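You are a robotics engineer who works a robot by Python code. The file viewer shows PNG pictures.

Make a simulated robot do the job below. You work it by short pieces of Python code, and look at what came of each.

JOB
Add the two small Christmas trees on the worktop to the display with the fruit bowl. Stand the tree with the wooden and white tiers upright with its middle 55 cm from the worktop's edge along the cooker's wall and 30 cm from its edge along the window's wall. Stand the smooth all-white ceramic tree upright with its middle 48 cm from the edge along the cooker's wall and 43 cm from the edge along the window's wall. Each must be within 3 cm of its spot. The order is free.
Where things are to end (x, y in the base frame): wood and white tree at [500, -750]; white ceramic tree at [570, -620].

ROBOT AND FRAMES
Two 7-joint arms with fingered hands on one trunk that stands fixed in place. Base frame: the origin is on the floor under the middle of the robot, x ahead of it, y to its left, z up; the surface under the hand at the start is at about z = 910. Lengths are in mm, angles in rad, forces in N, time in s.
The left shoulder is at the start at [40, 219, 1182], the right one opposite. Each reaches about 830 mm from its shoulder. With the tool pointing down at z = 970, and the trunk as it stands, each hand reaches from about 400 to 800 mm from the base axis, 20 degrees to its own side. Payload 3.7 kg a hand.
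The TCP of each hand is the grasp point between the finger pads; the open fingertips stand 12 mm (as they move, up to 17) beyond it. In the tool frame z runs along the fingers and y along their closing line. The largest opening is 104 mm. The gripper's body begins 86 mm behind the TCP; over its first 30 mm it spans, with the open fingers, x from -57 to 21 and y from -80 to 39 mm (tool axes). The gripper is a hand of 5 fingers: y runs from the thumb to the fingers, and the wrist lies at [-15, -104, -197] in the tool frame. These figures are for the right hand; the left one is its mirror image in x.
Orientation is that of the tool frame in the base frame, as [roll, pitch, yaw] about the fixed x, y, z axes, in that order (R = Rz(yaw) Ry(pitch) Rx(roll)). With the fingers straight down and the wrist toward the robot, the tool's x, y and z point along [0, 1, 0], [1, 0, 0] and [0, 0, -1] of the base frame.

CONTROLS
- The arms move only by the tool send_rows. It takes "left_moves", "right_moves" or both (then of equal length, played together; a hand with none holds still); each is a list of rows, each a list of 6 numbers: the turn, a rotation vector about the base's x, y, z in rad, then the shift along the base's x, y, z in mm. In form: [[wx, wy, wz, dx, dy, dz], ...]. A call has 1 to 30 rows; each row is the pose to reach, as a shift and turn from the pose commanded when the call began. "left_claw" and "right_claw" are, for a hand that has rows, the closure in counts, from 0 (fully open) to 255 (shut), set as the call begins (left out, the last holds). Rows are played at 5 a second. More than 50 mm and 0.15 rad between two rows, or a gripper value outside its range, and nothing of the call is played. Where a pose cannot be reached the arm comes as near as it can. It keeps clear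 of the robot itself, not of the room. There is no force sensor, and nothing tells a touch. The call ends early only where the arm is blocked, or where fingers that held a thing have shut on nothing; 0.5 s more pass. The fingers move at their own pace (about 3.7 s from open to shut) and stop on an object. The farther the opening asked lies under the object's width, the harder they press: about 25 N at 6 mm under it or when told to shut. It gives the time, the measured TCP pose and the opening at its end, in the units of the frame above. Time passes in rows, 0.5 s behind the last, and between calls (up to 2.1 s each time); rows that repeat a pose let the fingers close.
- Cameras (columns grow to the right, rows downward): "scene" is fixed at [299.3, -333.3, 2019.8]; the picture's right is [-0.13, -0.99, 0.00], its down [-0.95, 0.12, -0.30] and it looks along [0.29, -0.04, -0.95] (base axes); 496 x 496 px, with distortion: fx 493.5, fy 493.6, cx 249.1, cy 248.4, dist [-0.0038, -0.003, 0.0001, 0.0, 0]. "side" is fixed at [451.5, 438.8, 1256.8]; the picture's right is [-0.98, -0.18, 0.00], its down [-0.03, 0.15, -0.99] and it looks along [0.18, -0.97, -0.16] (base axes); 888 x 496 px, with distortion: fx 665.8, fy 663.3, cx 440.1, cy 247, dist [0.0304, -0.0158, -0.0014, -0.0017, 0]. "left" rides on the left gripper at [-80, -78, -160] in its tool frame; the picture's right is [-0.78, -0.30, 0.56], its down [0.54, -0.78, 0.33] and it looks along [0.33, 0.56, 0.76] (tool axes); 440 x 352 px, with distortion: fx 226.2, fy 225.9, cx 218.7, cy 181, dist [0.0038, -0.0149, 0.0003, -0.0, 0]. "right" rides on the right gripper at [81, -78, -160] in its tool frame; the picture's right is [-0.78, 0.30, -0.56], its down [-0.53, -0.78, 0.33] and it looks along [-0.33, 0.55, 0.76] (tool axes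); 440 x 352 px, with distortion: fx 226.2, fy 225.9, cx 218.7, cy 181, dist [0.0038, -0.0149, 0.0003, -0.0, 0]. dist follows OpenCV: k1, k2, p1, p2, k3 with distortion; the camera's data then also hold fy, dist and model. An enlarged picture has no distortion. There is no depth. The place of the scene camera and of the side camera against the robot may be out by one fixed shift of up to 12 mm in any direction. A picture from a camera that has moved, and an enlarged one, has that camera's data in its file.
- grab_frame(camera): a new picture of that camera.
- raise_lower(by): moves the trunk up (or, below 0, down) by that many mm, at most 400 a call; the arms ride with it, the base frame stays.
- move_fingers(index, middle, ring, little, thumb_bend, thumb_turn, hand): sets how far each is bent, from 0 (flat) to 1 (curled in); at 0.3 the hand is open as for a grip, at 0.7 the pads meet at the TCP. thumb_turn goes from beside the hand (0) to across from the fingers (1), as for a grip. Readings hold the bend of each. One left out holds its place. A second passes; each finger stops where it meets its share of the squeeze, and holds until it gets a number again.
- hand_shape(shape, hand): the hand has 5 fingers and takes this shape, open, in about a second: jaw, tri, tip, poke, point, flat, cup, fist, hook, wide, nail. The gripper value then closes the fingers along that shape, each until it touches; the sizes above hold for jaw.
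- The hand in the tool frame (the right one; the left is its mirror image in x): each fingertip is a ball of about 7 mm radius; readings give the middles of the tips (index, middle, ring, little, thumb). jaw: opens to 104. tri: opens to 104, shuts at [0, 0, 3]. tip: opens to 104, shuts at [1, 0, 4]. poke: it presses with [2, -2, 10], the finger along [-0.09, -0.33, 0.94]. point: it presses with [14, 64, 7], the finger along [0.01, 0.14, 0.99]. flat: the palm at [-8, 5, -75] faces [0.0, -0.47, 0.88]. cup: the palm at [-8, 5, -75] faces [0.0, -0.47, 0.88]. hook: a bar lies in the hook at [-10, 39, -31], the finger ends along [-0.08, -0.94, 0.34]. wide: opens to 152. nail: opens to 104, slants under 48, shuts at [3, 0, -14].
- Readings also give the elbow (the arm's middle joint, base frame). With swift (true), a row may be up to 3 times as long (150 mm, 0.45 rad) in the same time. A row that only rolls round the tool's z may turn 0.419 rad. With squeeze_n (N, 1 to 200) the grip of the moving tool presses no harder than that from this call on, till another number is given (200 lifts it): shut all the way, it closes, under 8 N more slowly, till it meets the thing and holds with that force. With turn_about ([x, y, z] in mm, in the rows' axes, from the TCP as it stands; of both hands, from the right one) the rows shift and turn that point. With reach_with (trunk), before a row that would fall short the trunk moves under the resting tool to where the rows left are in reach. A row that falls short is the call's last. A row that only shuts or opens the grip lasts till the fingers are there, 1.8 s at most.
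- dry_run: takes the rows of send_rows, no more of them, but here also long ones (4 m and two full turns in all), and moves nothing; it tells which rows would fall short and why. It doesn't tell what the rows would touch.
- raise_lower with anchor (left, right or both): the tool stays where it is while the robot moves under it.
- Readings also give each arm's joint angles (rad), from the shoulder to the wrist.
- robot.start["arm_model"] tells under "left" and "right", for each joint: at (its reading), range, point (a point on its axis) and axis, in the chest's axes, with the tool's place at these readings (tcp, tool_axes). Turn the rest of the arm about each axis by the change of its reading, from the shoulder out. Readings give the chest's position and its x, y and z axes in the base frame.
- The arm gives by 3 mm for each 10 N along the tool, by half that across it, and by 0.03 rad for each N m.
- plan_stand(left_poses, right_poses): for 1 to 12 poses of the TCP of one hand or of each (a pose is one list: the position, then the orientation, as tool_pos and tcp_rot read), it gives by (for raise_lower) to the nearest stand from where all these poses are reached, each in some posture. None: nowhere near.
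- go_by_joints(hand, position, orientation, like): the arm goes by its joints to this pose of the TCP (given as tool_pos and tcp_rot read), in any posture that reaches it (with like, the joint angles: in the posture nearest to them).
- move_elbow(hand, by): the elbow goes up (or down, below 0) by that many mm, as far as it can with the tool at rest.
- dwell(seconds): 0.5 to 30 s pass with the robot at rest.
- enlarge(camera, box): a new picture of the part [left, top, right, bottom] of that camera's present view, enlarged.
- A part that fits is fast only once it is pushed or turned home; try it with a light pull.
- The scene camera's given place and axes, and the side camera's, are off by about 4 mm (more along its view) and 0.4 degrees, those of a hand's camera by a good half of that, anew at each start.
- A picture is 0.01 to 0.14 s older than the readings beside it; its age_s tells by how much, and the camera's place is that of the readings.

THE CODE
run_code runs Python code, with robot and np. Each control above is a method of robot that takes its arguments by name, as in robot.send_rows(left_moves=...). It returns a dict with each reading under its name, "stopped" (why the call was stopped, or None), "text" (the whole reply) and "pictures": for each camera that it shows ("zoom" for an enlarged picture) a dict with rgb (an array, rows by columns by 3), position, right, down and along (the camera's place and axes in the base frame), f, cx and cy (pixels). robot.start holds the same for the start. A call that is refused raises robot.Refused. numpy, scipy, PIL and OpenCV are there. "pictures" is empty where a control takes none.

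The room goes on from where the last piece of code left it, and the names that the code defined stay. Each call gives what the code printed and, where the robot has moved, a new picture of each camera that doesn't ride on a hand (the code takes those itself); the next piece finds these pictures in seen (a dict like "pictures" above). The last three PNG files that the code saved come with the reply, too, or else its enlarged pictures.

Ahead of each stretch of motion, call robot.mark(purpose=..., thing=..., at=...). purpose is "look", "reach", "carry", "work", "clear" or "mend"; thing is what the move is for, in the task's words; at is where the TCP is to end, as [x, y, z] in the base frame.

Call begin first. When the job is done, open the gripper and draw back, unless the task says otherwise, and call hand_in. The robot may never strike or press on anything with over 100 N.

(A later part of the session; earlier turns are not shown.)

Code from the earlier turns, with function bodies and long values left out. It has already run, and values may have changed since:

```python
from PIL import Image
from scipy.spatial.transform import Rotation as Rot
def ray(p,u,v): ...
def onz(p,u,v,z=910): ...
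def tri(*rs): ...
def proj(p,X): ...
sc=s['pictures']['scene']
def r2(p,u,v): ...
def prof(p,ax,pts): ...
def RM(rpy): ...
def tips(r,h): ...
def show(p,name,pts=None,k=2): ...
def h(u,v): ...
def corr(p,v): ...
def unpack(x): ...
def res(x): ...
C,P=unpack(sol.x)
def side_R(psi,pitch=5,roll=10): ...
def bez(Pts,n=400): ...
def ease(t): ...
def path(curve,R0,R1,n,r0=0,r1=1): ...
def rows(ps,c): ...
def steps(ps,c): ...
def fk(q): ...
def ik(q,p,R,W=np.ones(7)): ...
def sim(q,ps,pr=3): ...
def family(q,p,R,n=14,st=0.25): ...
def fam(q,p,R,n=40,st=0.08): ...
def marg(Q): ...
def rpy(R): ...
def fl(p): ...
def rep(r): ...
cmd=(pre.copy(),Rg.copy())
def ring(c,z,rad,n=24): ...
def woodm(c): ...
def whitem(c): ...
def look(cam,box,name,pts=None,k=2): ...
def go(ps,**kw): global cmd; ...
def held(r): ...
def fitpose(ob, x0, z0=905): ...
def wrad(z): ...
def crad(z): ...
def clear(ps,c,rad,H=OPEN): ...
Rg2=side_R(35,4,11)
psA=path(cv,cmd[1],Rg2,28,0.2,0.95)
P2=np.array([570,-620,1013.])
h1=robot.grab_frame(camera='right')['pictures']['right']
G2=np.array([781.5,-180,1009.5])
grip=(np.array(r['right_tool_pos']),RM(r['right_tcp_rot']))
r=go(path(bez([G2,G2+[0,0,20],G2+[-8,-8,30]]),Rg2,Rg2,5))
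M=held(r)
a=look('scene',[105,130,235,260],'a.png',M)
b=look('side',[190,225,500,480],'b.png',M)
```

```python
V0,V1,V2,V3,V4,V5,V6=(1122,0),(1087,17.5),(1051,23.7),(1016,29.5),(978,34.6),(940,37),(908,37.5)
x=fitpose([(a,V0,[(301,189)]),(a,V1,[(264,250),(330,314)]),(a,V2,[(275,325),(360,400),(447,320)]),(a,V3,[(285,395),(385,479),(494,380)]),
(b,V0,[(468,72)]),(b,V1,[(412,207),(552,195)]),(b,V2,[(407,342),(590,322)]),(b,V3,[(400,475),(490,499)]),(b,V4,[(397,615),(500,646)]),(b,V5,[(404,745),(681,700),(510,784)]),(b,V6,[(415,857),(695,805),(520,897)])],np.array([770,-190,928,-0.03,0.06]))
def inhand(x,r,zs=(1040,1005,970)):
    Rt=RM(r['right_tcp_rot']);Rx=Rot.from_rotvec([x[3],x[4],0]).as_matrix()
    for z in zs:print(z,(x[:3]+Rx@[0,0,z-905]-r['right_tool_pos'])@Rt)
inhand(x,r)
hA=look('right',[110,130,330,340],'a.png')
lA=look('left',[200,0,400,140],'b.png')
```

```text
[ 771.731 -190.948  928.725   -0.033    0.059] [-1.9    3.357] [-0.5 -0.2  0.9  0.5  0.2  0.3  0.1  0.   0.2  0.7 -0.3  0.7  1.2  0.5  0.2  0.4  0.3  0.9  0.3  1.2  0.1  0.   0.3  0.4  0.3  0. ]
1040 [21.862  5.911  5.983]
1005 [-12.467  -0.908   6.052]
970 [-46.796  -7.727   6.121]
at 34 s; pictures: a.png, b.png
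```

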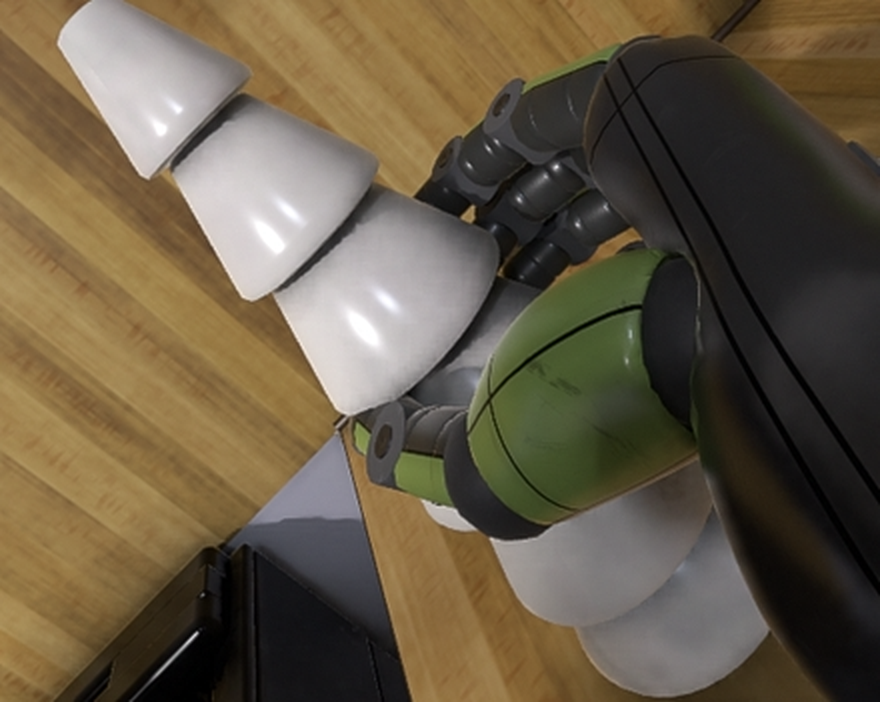

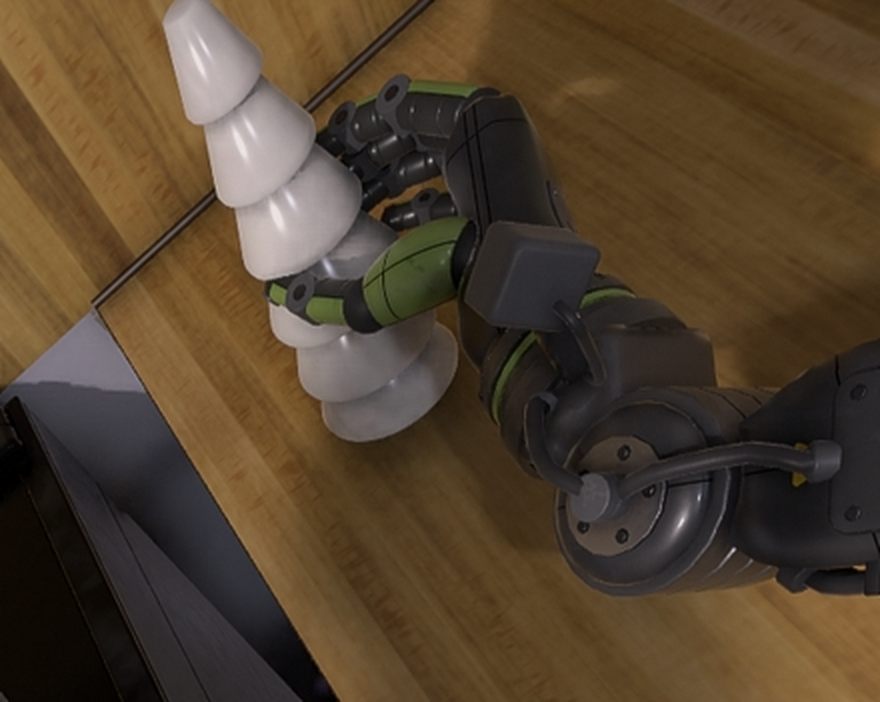

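```python
scc=corr(sc,C['scene'])
chain=np.array([onz(scc,*h(*uv),925) for uv in [(620,463),(590,450),(570,410),(648,435),(567,360)]]);print(chain)
RP2=side_R(-20,0.3,11)
cv=bez([cmd[0],[660,-290,1052],[545,-450,1052],[565,-618,1037]])
print([np.linalg.norm(cv[:,:2]-c[:2],axis=1).min().round() for c in chain])
ps=path(cv,cmd[1],RP2,24,0,0.92)
print(clear(ps,[499,-750],wrad))
d=robot.dry_run(right_moves=rows(ps,cmd));print(d['text'])
if 'every row' in d['text']:
    r=go(ps)
    M=held(r)
    a=look('scene',[320,190,450,320],'a.png',M);b=look('side',[400,200,600,375],'b.png',M)
    hB=look('right',[110,130,330,340],'c.png')
```

```text
[[ 658.609 -518.232  925.   ]
 [ 679.058 -485.953  925.   ]
 [ 732.064 -470.234  925.   ]
 [ 688.903 -556.766  925.   ]
 [ 796.897 -476.384  925.   ]]
[np.float64(89.0), np.float64(99.0), np.float64(142.0), np.float64(125.0), np.float64(203.0)]
[483. 477. 469. 457. 442. 425. 405. 383. 355. 326. 296. 266. 237. 207. 176. 148. 123. 101.  81.  63.  50.  40.  34.  32.]
every row is in reach
right fingertips at the last pose, as now bent (base frame): [[559.0, -647.0, 1049.0], [559.0, -645.0, 1030.0], [554.0, -649.0, 1016.0], [542.0, -646.0, 1001.0], [577.0, -594.0, 1031.0]]
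steps (np.float64(32.3997906025611), 0.06822881130247666)
stopped None
time_s 38.7
right_tool_pos [565.2, -617.1, 1037.4]
right_tcp_rot [1.609, -1.378, 1.184]
right_finger_gap 38.2
right_bend [0.52, 0.57, 0.55, 0.58, 0.55, 1.0]
right_fingertips [[4.9, 30.6, 4.3], [-11.9, 23.9, 4.6], [-27.9, 26.5, -0.2], [-43.1, 24.6, -12.0], [0.5, -26.8, 2.8]]
right_joint angles [1.524, 1.196, -2.103, 1.503, -0.227, -1.401, -2.686]
right_elbow [171.5, -506.8, 1162.2]
chest position [2.6, -3.3, 1181.3]
left_tool_pos [426.3, -34.9, 1187.7]
at 39 s; pictures: scene, side, a.png, b.png, c.png
```

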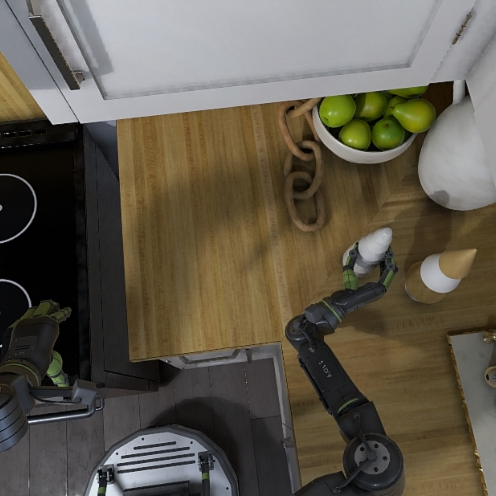

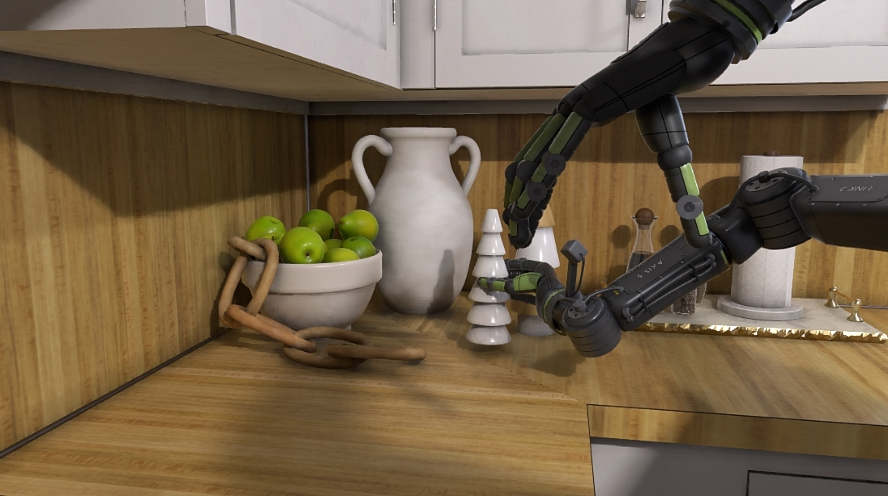

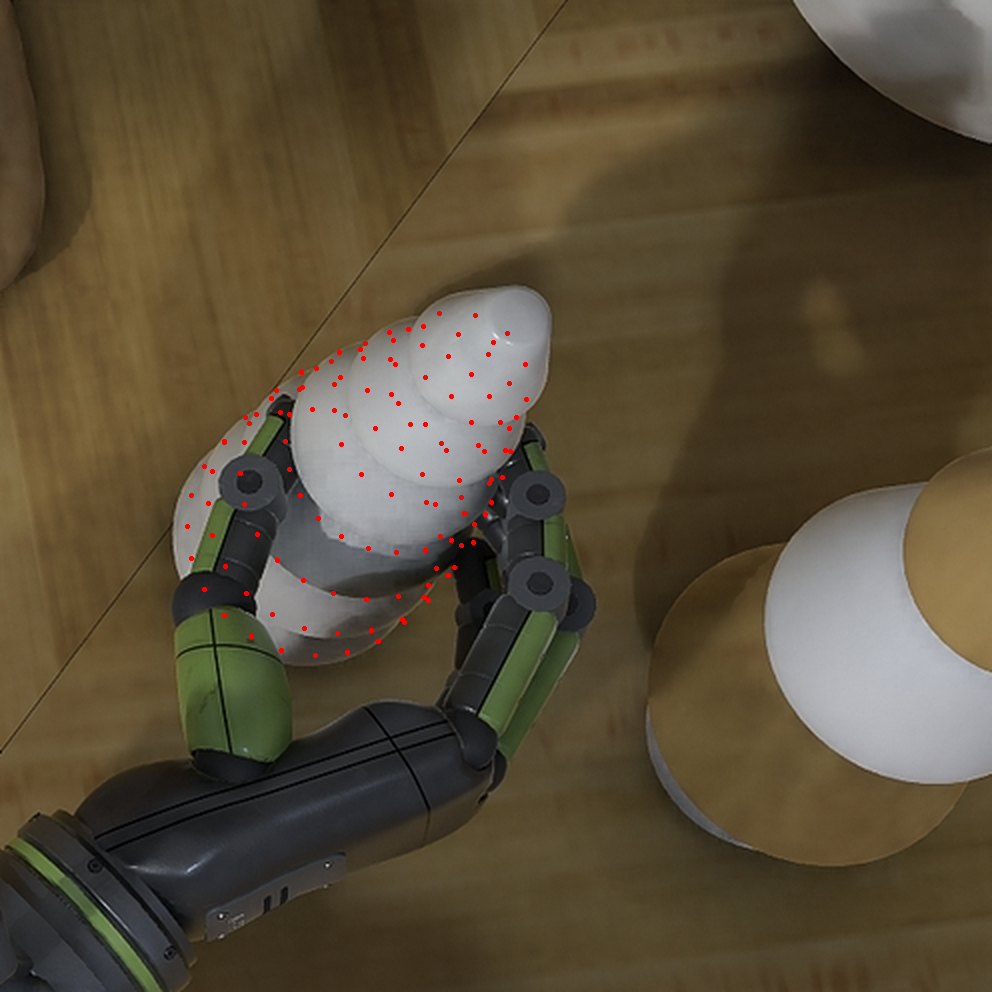

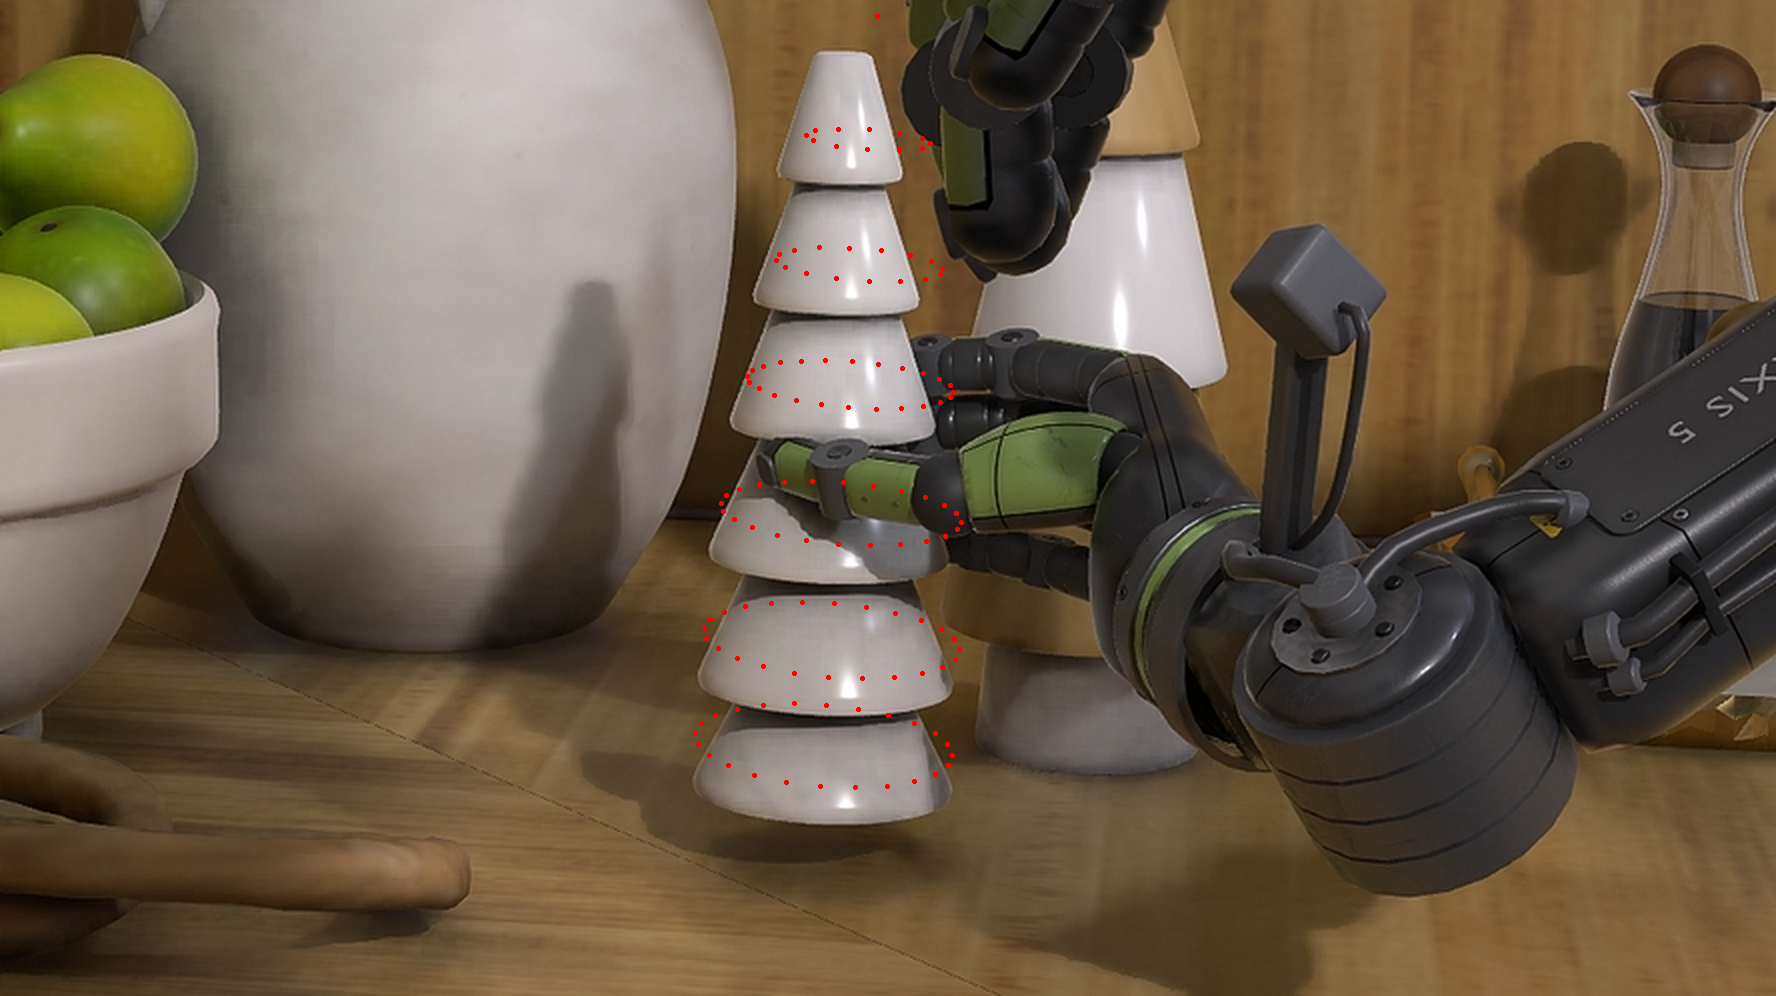

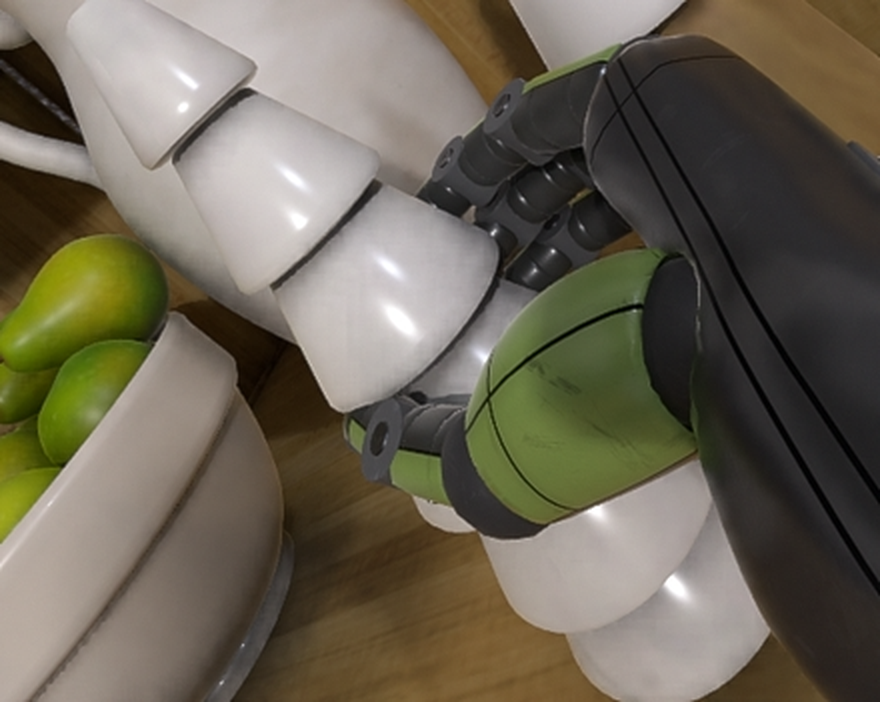

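```python
x=fitpose([(a,V0,[(520,315)]),(a,V1,[(411,360),(480,426)]),(a,V2,[(350,400),(435,485)]),(a,V3,[(292,440),(400,553)]),(a,V6,[(173,535),(315,665)]),
(b,V0,[(842,54)]),(b,V1,[(777,174),(902,177)]),(b,V2,[(752,298),(919,303)]),(b,V3,[(730,421),(935,428)]),(b,V4,[(708,550),(830,583)]),(b,V5,[(698,678),(952,686),(830,714)]),(b,V6,[(693,782),(952,790),(825,824)])],np.array([570,-618,924,0.0,0.0]))
Rc=Rot.from_rotvec([-x[3],-x[4],0]).as_matrix()
tp=np.array(r['right_tool_pos']);foot=tp+Rc@(x[:3]-tp);print(foot)
goal=cmd[0]+np.array([571,-620,903.5])-foot;print(goal,'wrist',goal+Rc@cmd[1]@[-15,-104,-197])
ps=path(bez([cmd[0],goal]),cmd[1],Rc@cmd[1],7,0,0.7)
d=robot.dry_run(right_moves=rows(ps,cmd));print(d['text'])
if 'every row' in d['text'] and 1013<goal[2]<1021 and np.hypot(x[3],x[4])<0.07:
    r=go(ps)
    M=whitem([571,-620])
    a=look('scene',[320,190,450,320],'a.png',M);b=look('side',[400,200,600,375],'b.png',M)
    print(clear([cmd],[499,-750],wrad))
```

```text
[ 572.147 -618.065  921.73     0.042   -0.012] [ 2.416 -0.671] [ 0.  -0.3  0.4  0.7  0.8  0.5  0.   3.   0.1  0.2  0.9  0.6  1.1  0.6  1.   0.3  0.3  0.4  0.6  1.6  0.   0.4  0.5  0.3  0.6  0.1]
[ 570.794 -622.941  921.8  ]
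[ 565.206 -615.059 1018.7  ] wrist [ 413.435 -455.896  980.194]
every row is in reach
right fingertips at the last pose, as now bent (base frame): [[559.0, -644.0, 1031.0], [560.0, -641.0, 1013.0], [554.0, -646.0, 998.0], [542.0, -643.0, 983.0], [577.0, -591.0, 1012.0]]
steps (np.float64(4.124691978347434), 0.013779912527850185)
stopped None
time_s 40.3
right_tool_pos [566.8, -615.1, 1017.6]
right_tcp_rot [1.588, -1.337, 1.204]
right_finger_gap 37.8
right_bend [0.52, 0.57, 0.55, 0.58, 0.55, 1.0]
right_fingertips [[6.1, 31.1, 4.0], [-11.7, 23.6, 4.5], [-27.9, 26.5, -0.2], [-43.1, 24.6, -12.0], [0.5, -26.8, 2.8]]
right_joint angles [1.473, 1.162, -2.117, 1.459, -0.255, -1.424, -2.653]
right_elbow [184.8, -502.0, 1155.3]
chest position [2.7, -3.3, 1181.3]
left_tool_pos [426.3, -34.9, 1187.7]
[37.]
at 40 s; pictures: scene, side, a.png, b.png
```

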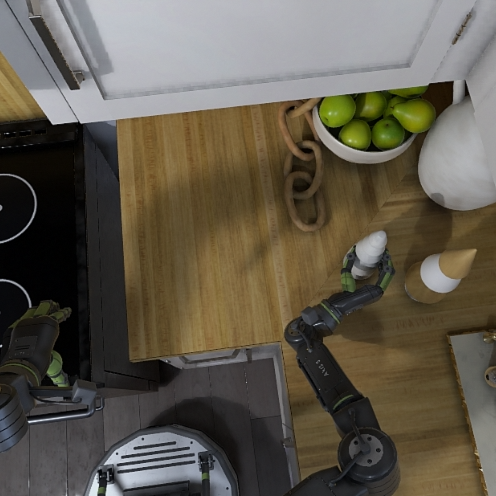

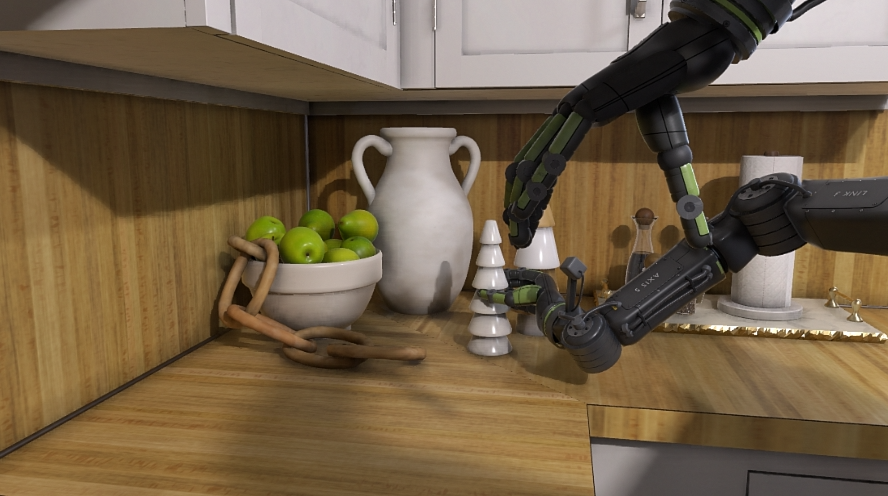

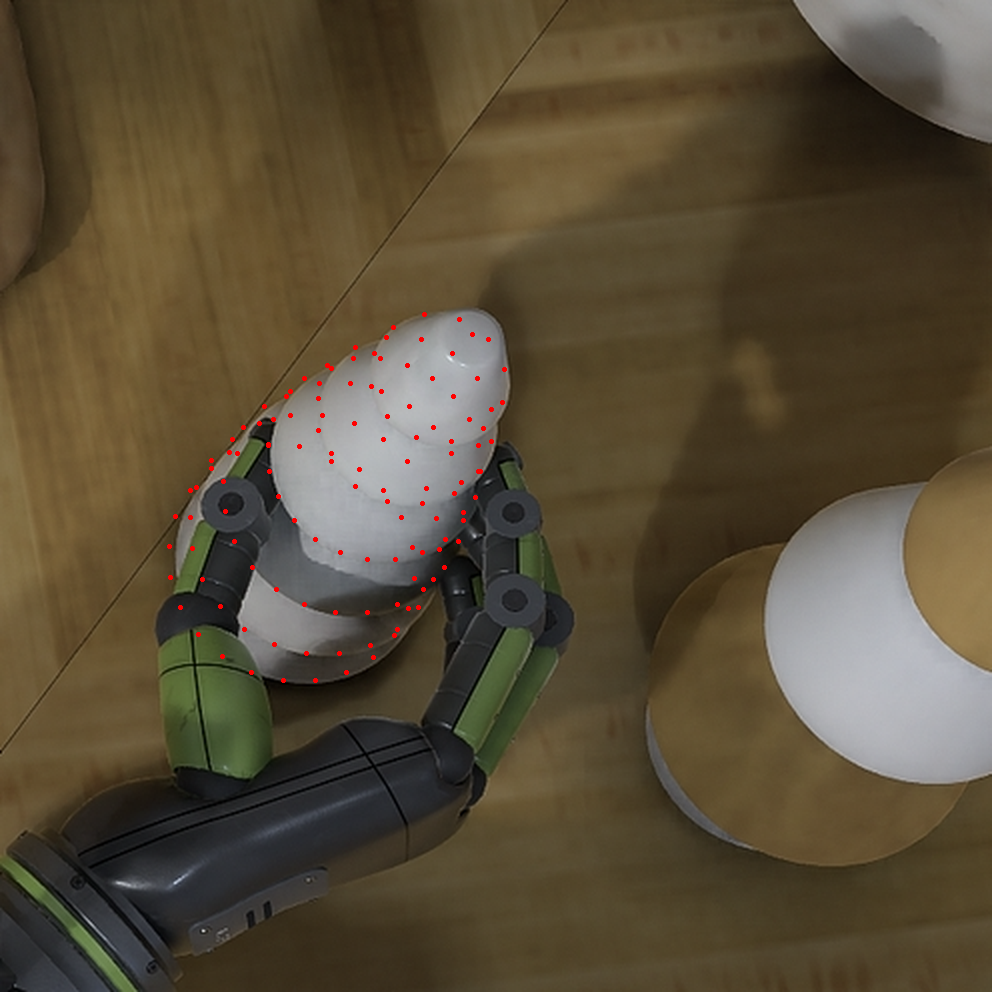

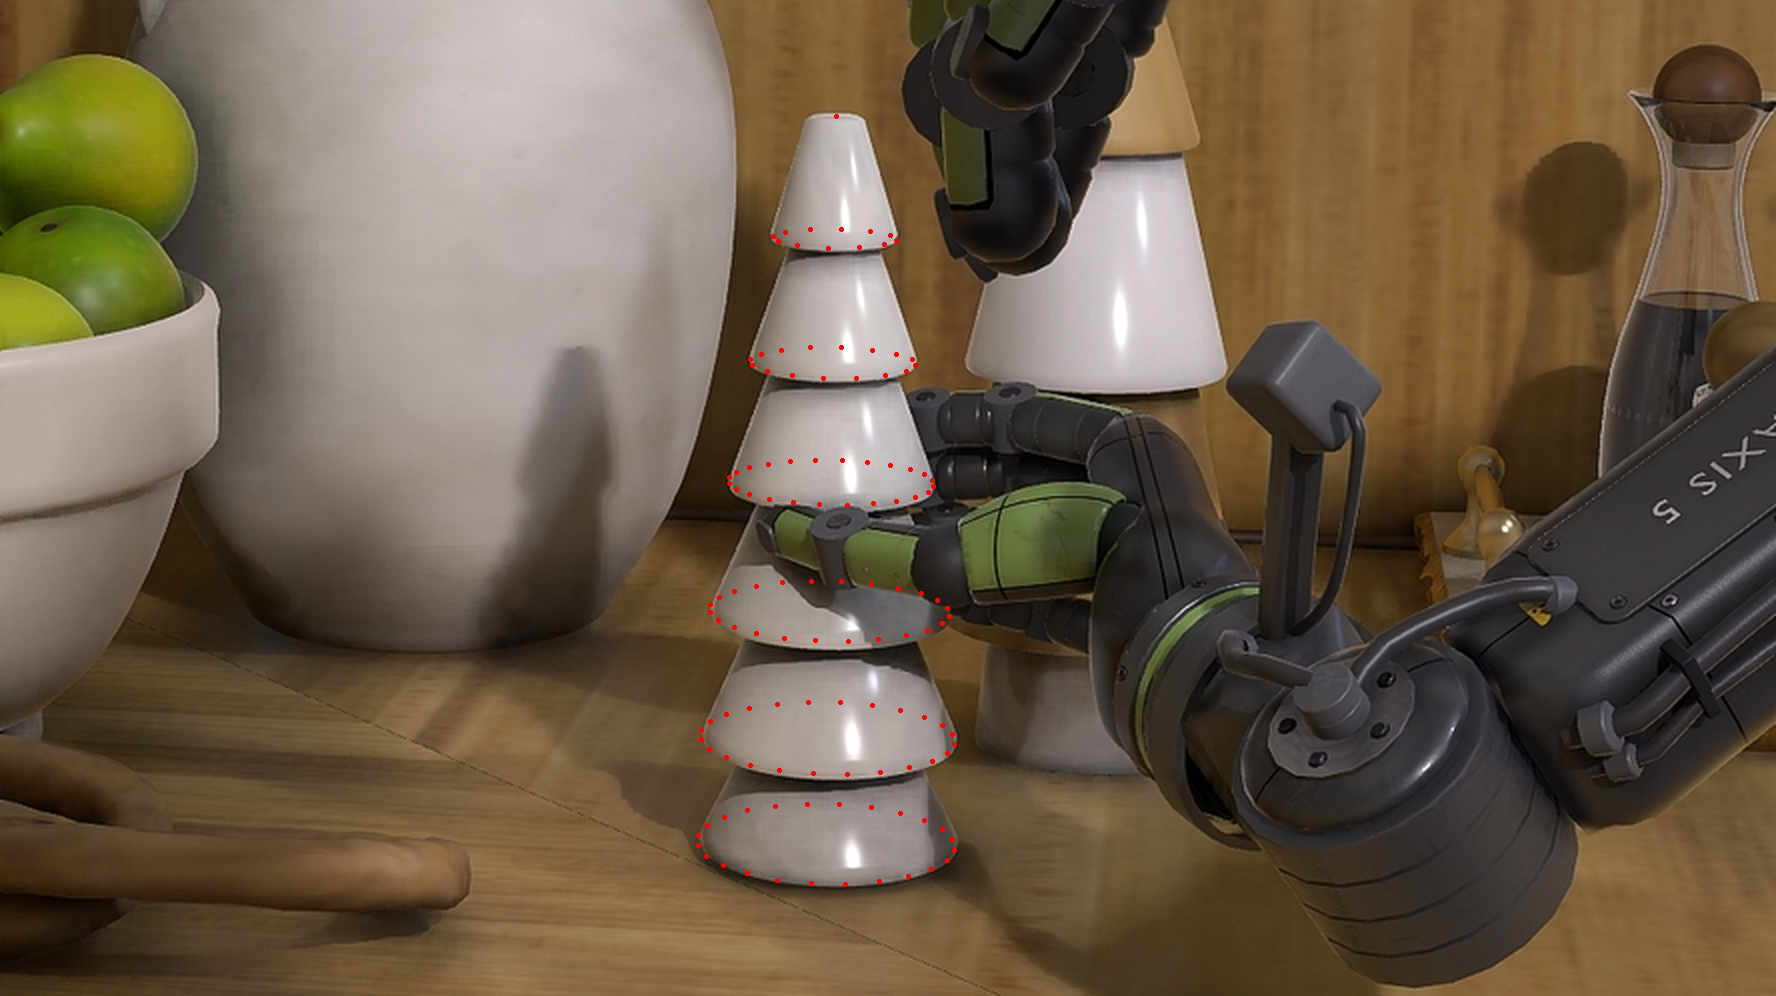

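```python
b=look('side',[440,300,580,375],'b.png',None,1)
c0=cmd[0];zd3=np.array([np.cos(np.radians(-20)),np.sin(np.radians(-20)),0])
end=np.array([475,-510,1075.])
psB=path(bez([c0,c0-60*zd3+[0,0,10],c0-105*zd3+[0,15,35],end]),cmd[1],side_R(-5,0,8),12,0.3,1)
print(clear(psB,[499,-750],wrad),clear(psB,[570,-620],crad))
print(robot.dry_run(right_moves=rows(psB,cmd))['text'])
q=sim(np.array(r['right_joint angles']),psB,3)
```

```text
[ 37.  38.  40.  45.  55.  69.  82.  99. 115. 127. 135. 137.] [19. 20. 25. 33. 44. 54. 64. 71. 75. 78. 79. 80.]
every row is in reach
right fingertips at the last pose, as now bent (base frame): [[476.0, -540.0, 1085.0], [477.0, -536.0, 1067.0], [472.0, -541.0, 1051.0], [460.0, -540.0, 1036.0], [480.0, -484.0, 1071.0]]
2 [ 544. -606. 1023.] [ 1.48  1.21 -2.13  1.56 -0.28 -1.47 -2.66] el [ 166. -511. 1161.] wr [ 392. -447.  985.]
5 [ 498. -577. 1041.] [ 1.53  1.37 -2.14  1.83 -0.36 -1.54 -2.73] el [ 118. -528. 1169.] wr [ 338. -424. 1005.]
8 [ 474. -532. 1066.] [ 1.58  1.51 -2.13  2.07 -0.44 -1.48 -2.79] el [  75. -536. 1173.] wr [ 296. -401. 1034.]
11 [ 475. -510. 1075.] [ 1.6   1.54 -2.11  2.13 -0.45 -1.43 -2.8 ] el [  66. -536. 1173.] wr [ 287. -392. 1046.]
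at 40 s; pictures: scene, side, b.png
```

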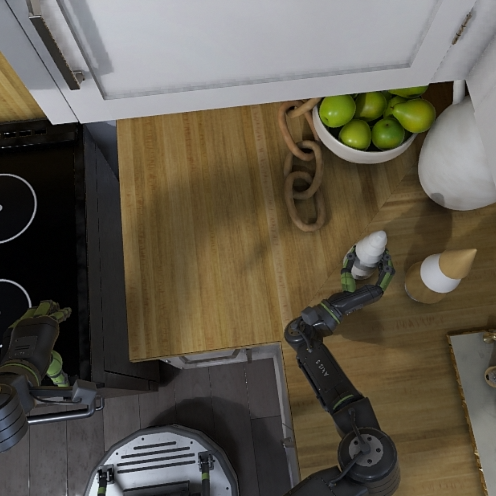

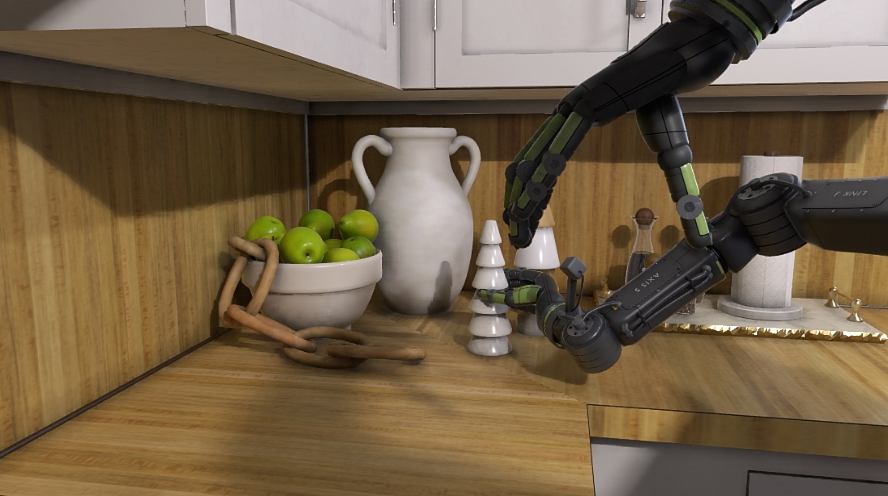

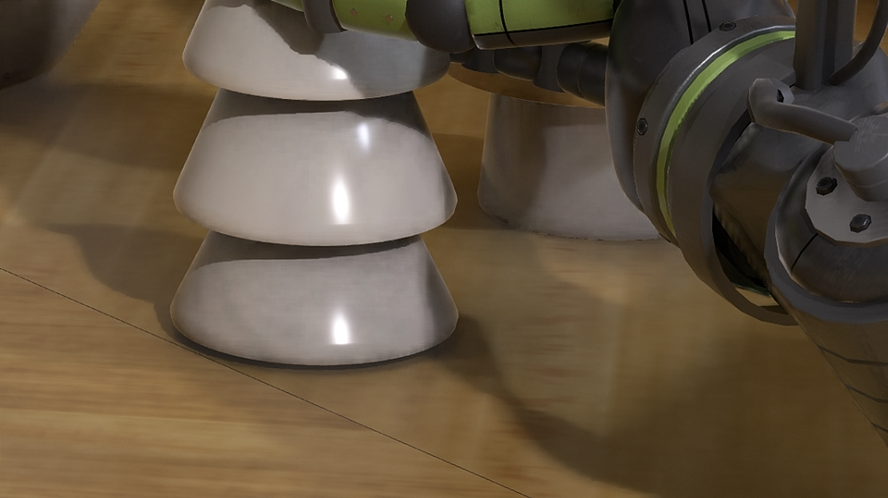

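```python
r=go(path(bez([cmd[0],cmd[0]+[0,0,-3]]),cmd[1],cmd[1],2))
b=look('side',[440,300,580,375],'b.png',None,1)
```

```text
steps (np.float64(1.5), 0.0)
stopped None
time_s 41.0
right_tool_pos [564.2, -615.7, 1016.2]
right_tcp_rot [1.575, -1.336, 1.217]
right_finger_gap 37.8
right_bend [0.52, 0.57, 0.55, 0.58, 0.55, 1.0]
right_fingertips [[6.1, 31.1, 4.0], [-11.7, 23.6, 4.5], [-27.9, 26.5, -0.2], [-43.1, 24.6, -12.0], [0.5, -26.8, 2.8]]
right_joint angles [1.466, 1.159, -2.117, 1.459, -0.257, -1.429, -2.646]
right_elbow [177.6, -502.9, 1157.1]
chest position [2.3, -3.1, 1181.3]
left_tool_pos [426.0, -34.7, 1187.9]
at 41 s; pictures: scene, side, b.png
```

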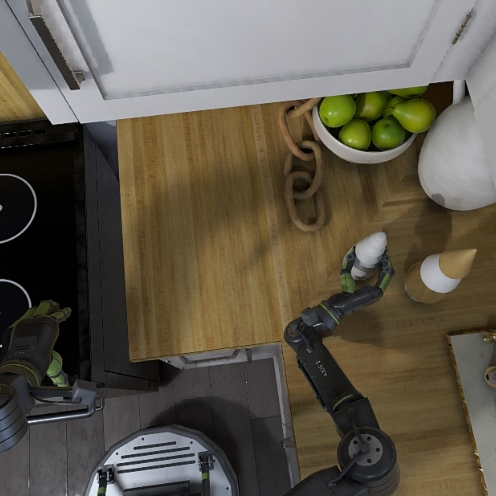

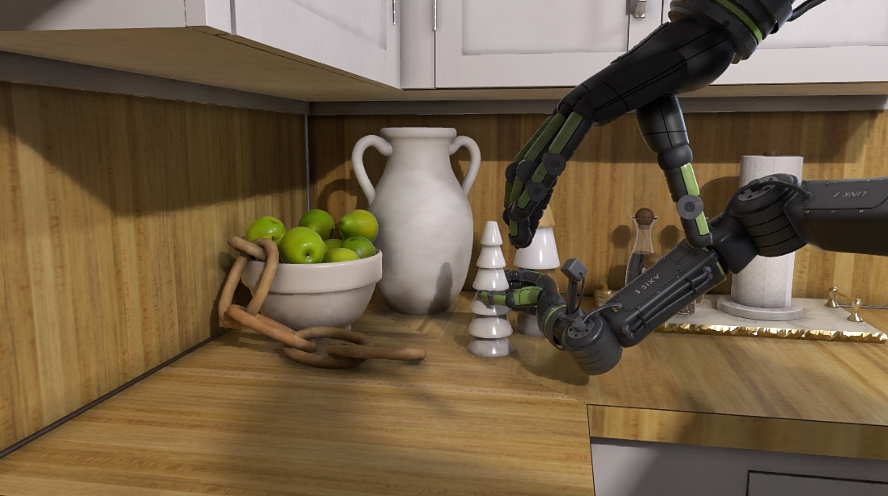

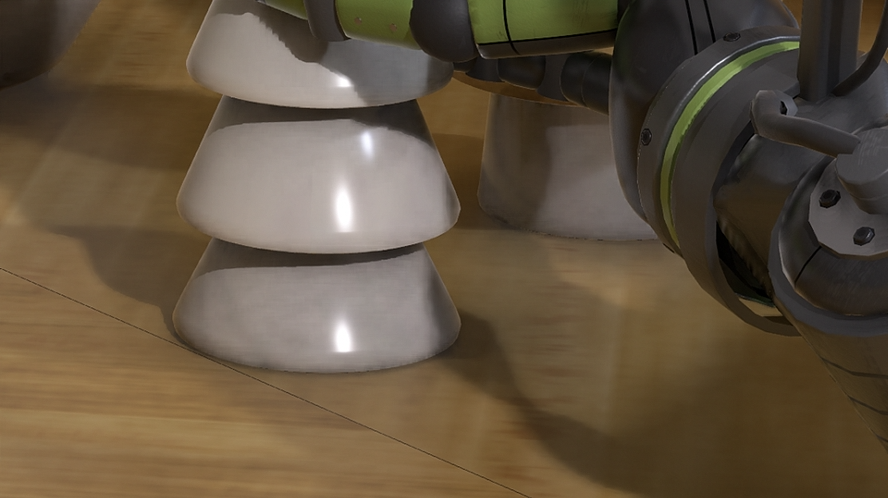

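```python
c0=cmd[0];end=np.array([470,-480,1090.])
psB=path(bez([c0,c0-60*zd3+[0,0,10],c0-110*zd3+[0,15,35],end]),cmd[1],side_R(0,0,8),13,0.3,1)
print(clear(psB,[499,-750],wrad),clear(psB,[570,-620],crad))
d=robot.dry_run(right_moves=rows(psB,cmd));print(d['text'])
robot.mark(purpose='clear',thing='white ceramic tree',at=fl(end))
r=go([cmd],right_claw=0)
if r['right_finger_gap']>95 and 'every row' in d['text']:
    r=go(psB)
M=np.vstack([whitem([570,-620]),woodm([500,-750])])
a=look('scene',[325,185,490,350],'a.png',M);b=look('side',[400,170,620,375],'b.png',M)
now=robot.grab_frame(camera='scene')['pictures']['scene']
Image.fromarray(np.hstack([sc['rgb'],now['rgb'],np.clip(3*np.abs(now['rgb'].astype(int)-sc['rgb']),0,255).astype(np.uint8)])).save('c.png')
```

```text
[ 36.  38.  42.  47.  57.  74.  90. 111. 130. 147. 159. 166. 168.] [18. 20. 25. 34. 45. 57. 67. 76. 84. 89. 94. 97. 98.]
every row is in reach
right fingertips at the last pose, as now bent (base frame): [[474.0, -510.0, 1100.0], [474.0, -505.0, 1082.0], [470.0, -511.0, 1066.0], [458.0, -511.0, 1051.0], [473.0, -453.0, 1086.0]]
steps (np.float64(0.0), 0.0)
stopped None
time_s 43.2
right_tool_pos [565.1, -614.7, 1016.1]
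right_tcp_rot [1.585, -1.337, 1.207]
right_finger_gap 95.8
right_bend [0.3, 0.3, 0.3, 0.3, 0.35, 0.97]
right_fingertips [[5.5, 59.0, 2.7], [-11.4, 59.1, 3.2], [-27.3, 58.7, 0.1], [-43.1, 57.6, -20.1], [-0.9, -59.9, 1.5]]
right_joint angles [1.463, 1.157, -2.117, 1.454, -0.255, -1.428, -2.644]
right_elbow [177.6, -502.9, 1157.1]
chest position [2.0, -2.4, 1180.6]
left_tool_pos [426.1, -34.6, 1187.8]
steps (np.float64(23.741848879534714), 0.062160638896416015)
stopped None
time_s 46.3
right_tool_pos [470.9, -478.1, 1091.5]
right_tcp_rot [1.577, -1.432, 1.564]
right_finger_gap 95.8
right_bend [0.3, 0.3, 0.3, 0.3, 0.35, 0.97]
right_fingertips [[5.5, 59.0, 2.7], [-11.4, 59.1, 3.2], [-27.3, 58.7, 0.1], [-43.1, 57.6, -20.1], [-0.9, -59.9, 1.5]]
right_joint angles [1.567, 1.588, -2.028, 2.236, -0.459, -1.389, -2.875]
right_elbow [52.7, -536.9, 1174.5]
chest position [1.8, -1.9, 1181.4]
left_tool_pos [426.2, -34.7, 1187.7]
at 48 s; pictures: scene, side, a.png, b.png, c.png
```

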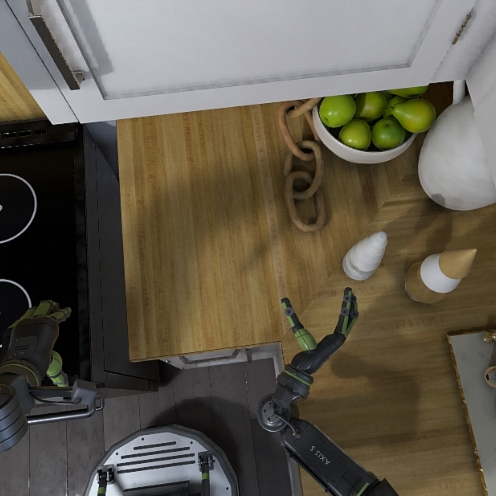

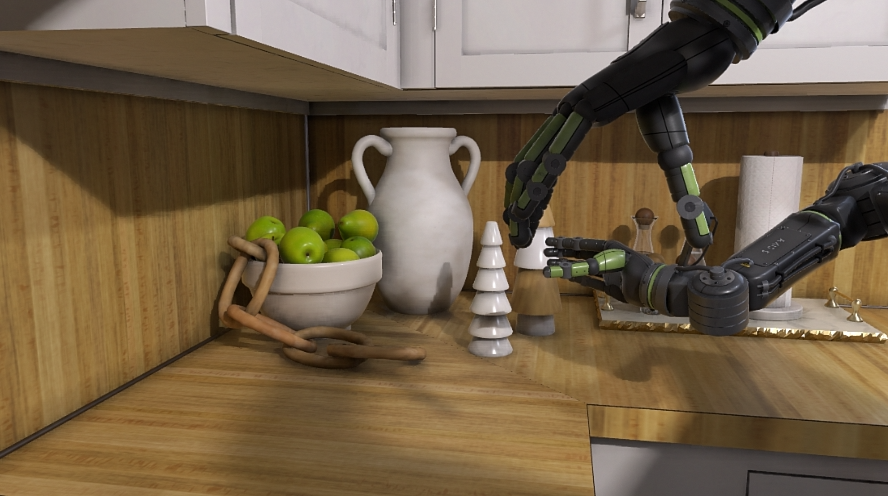

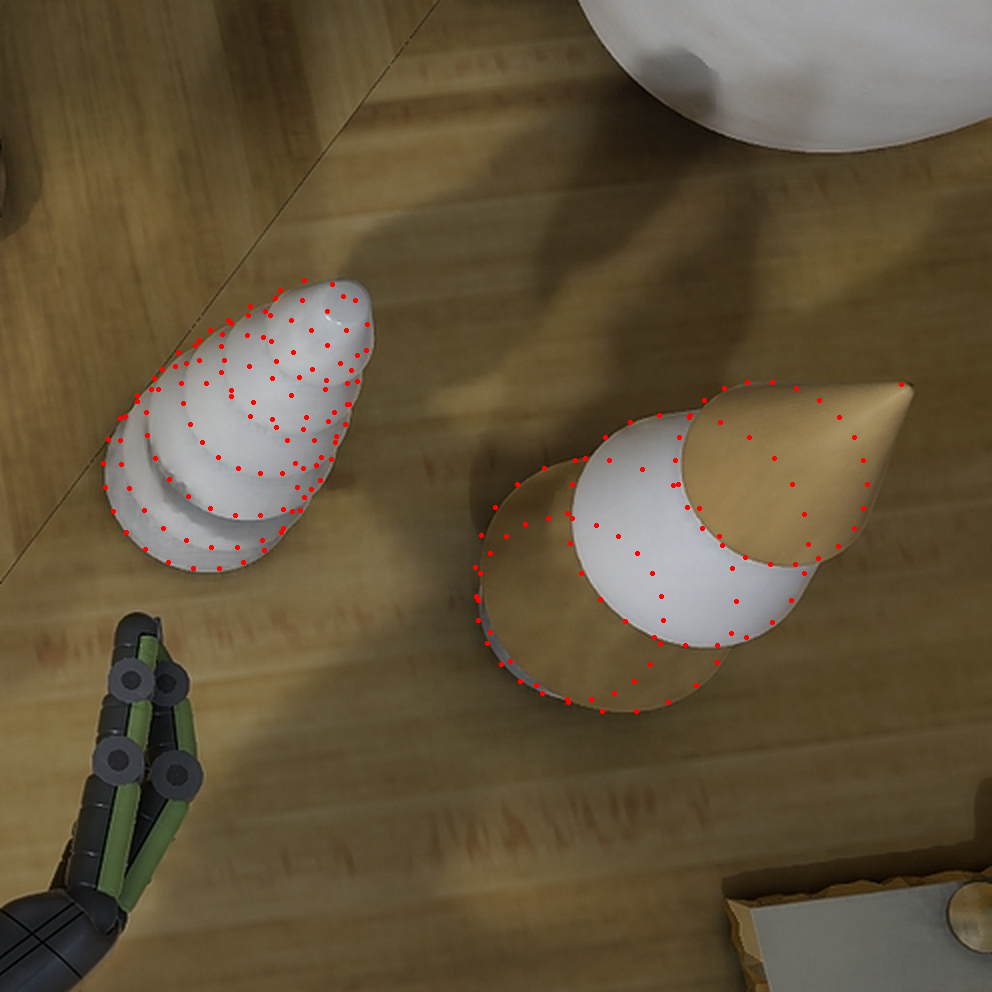

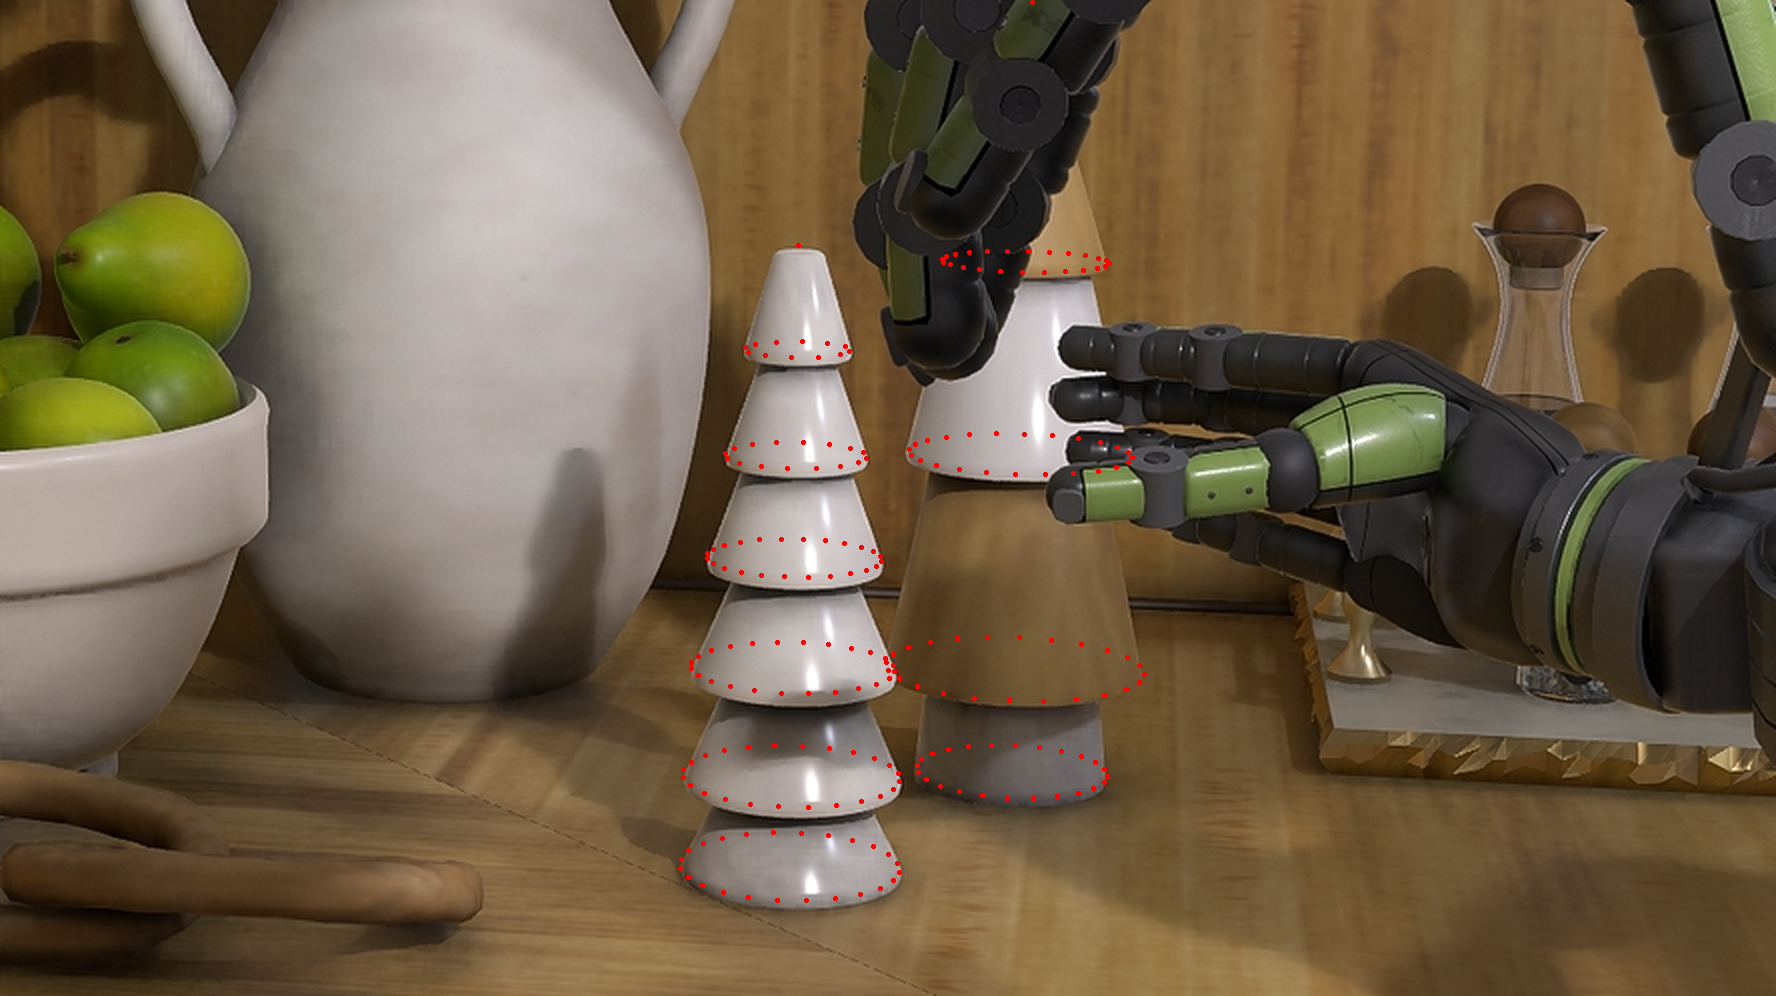

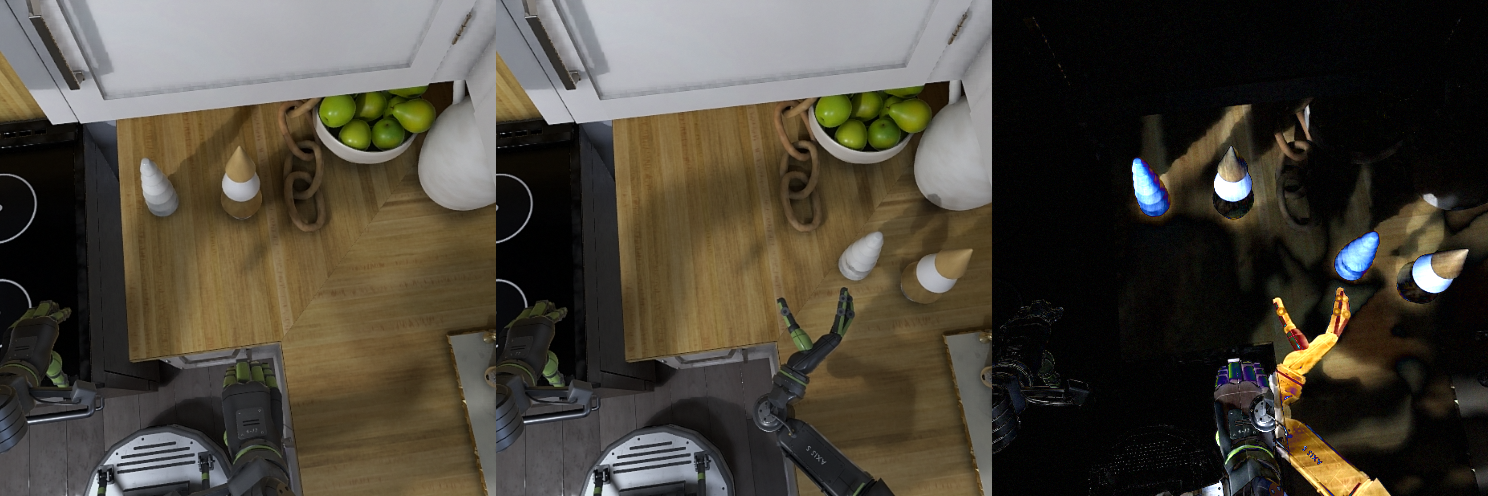

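Request:
hand_in()

```text
Handed in.
```

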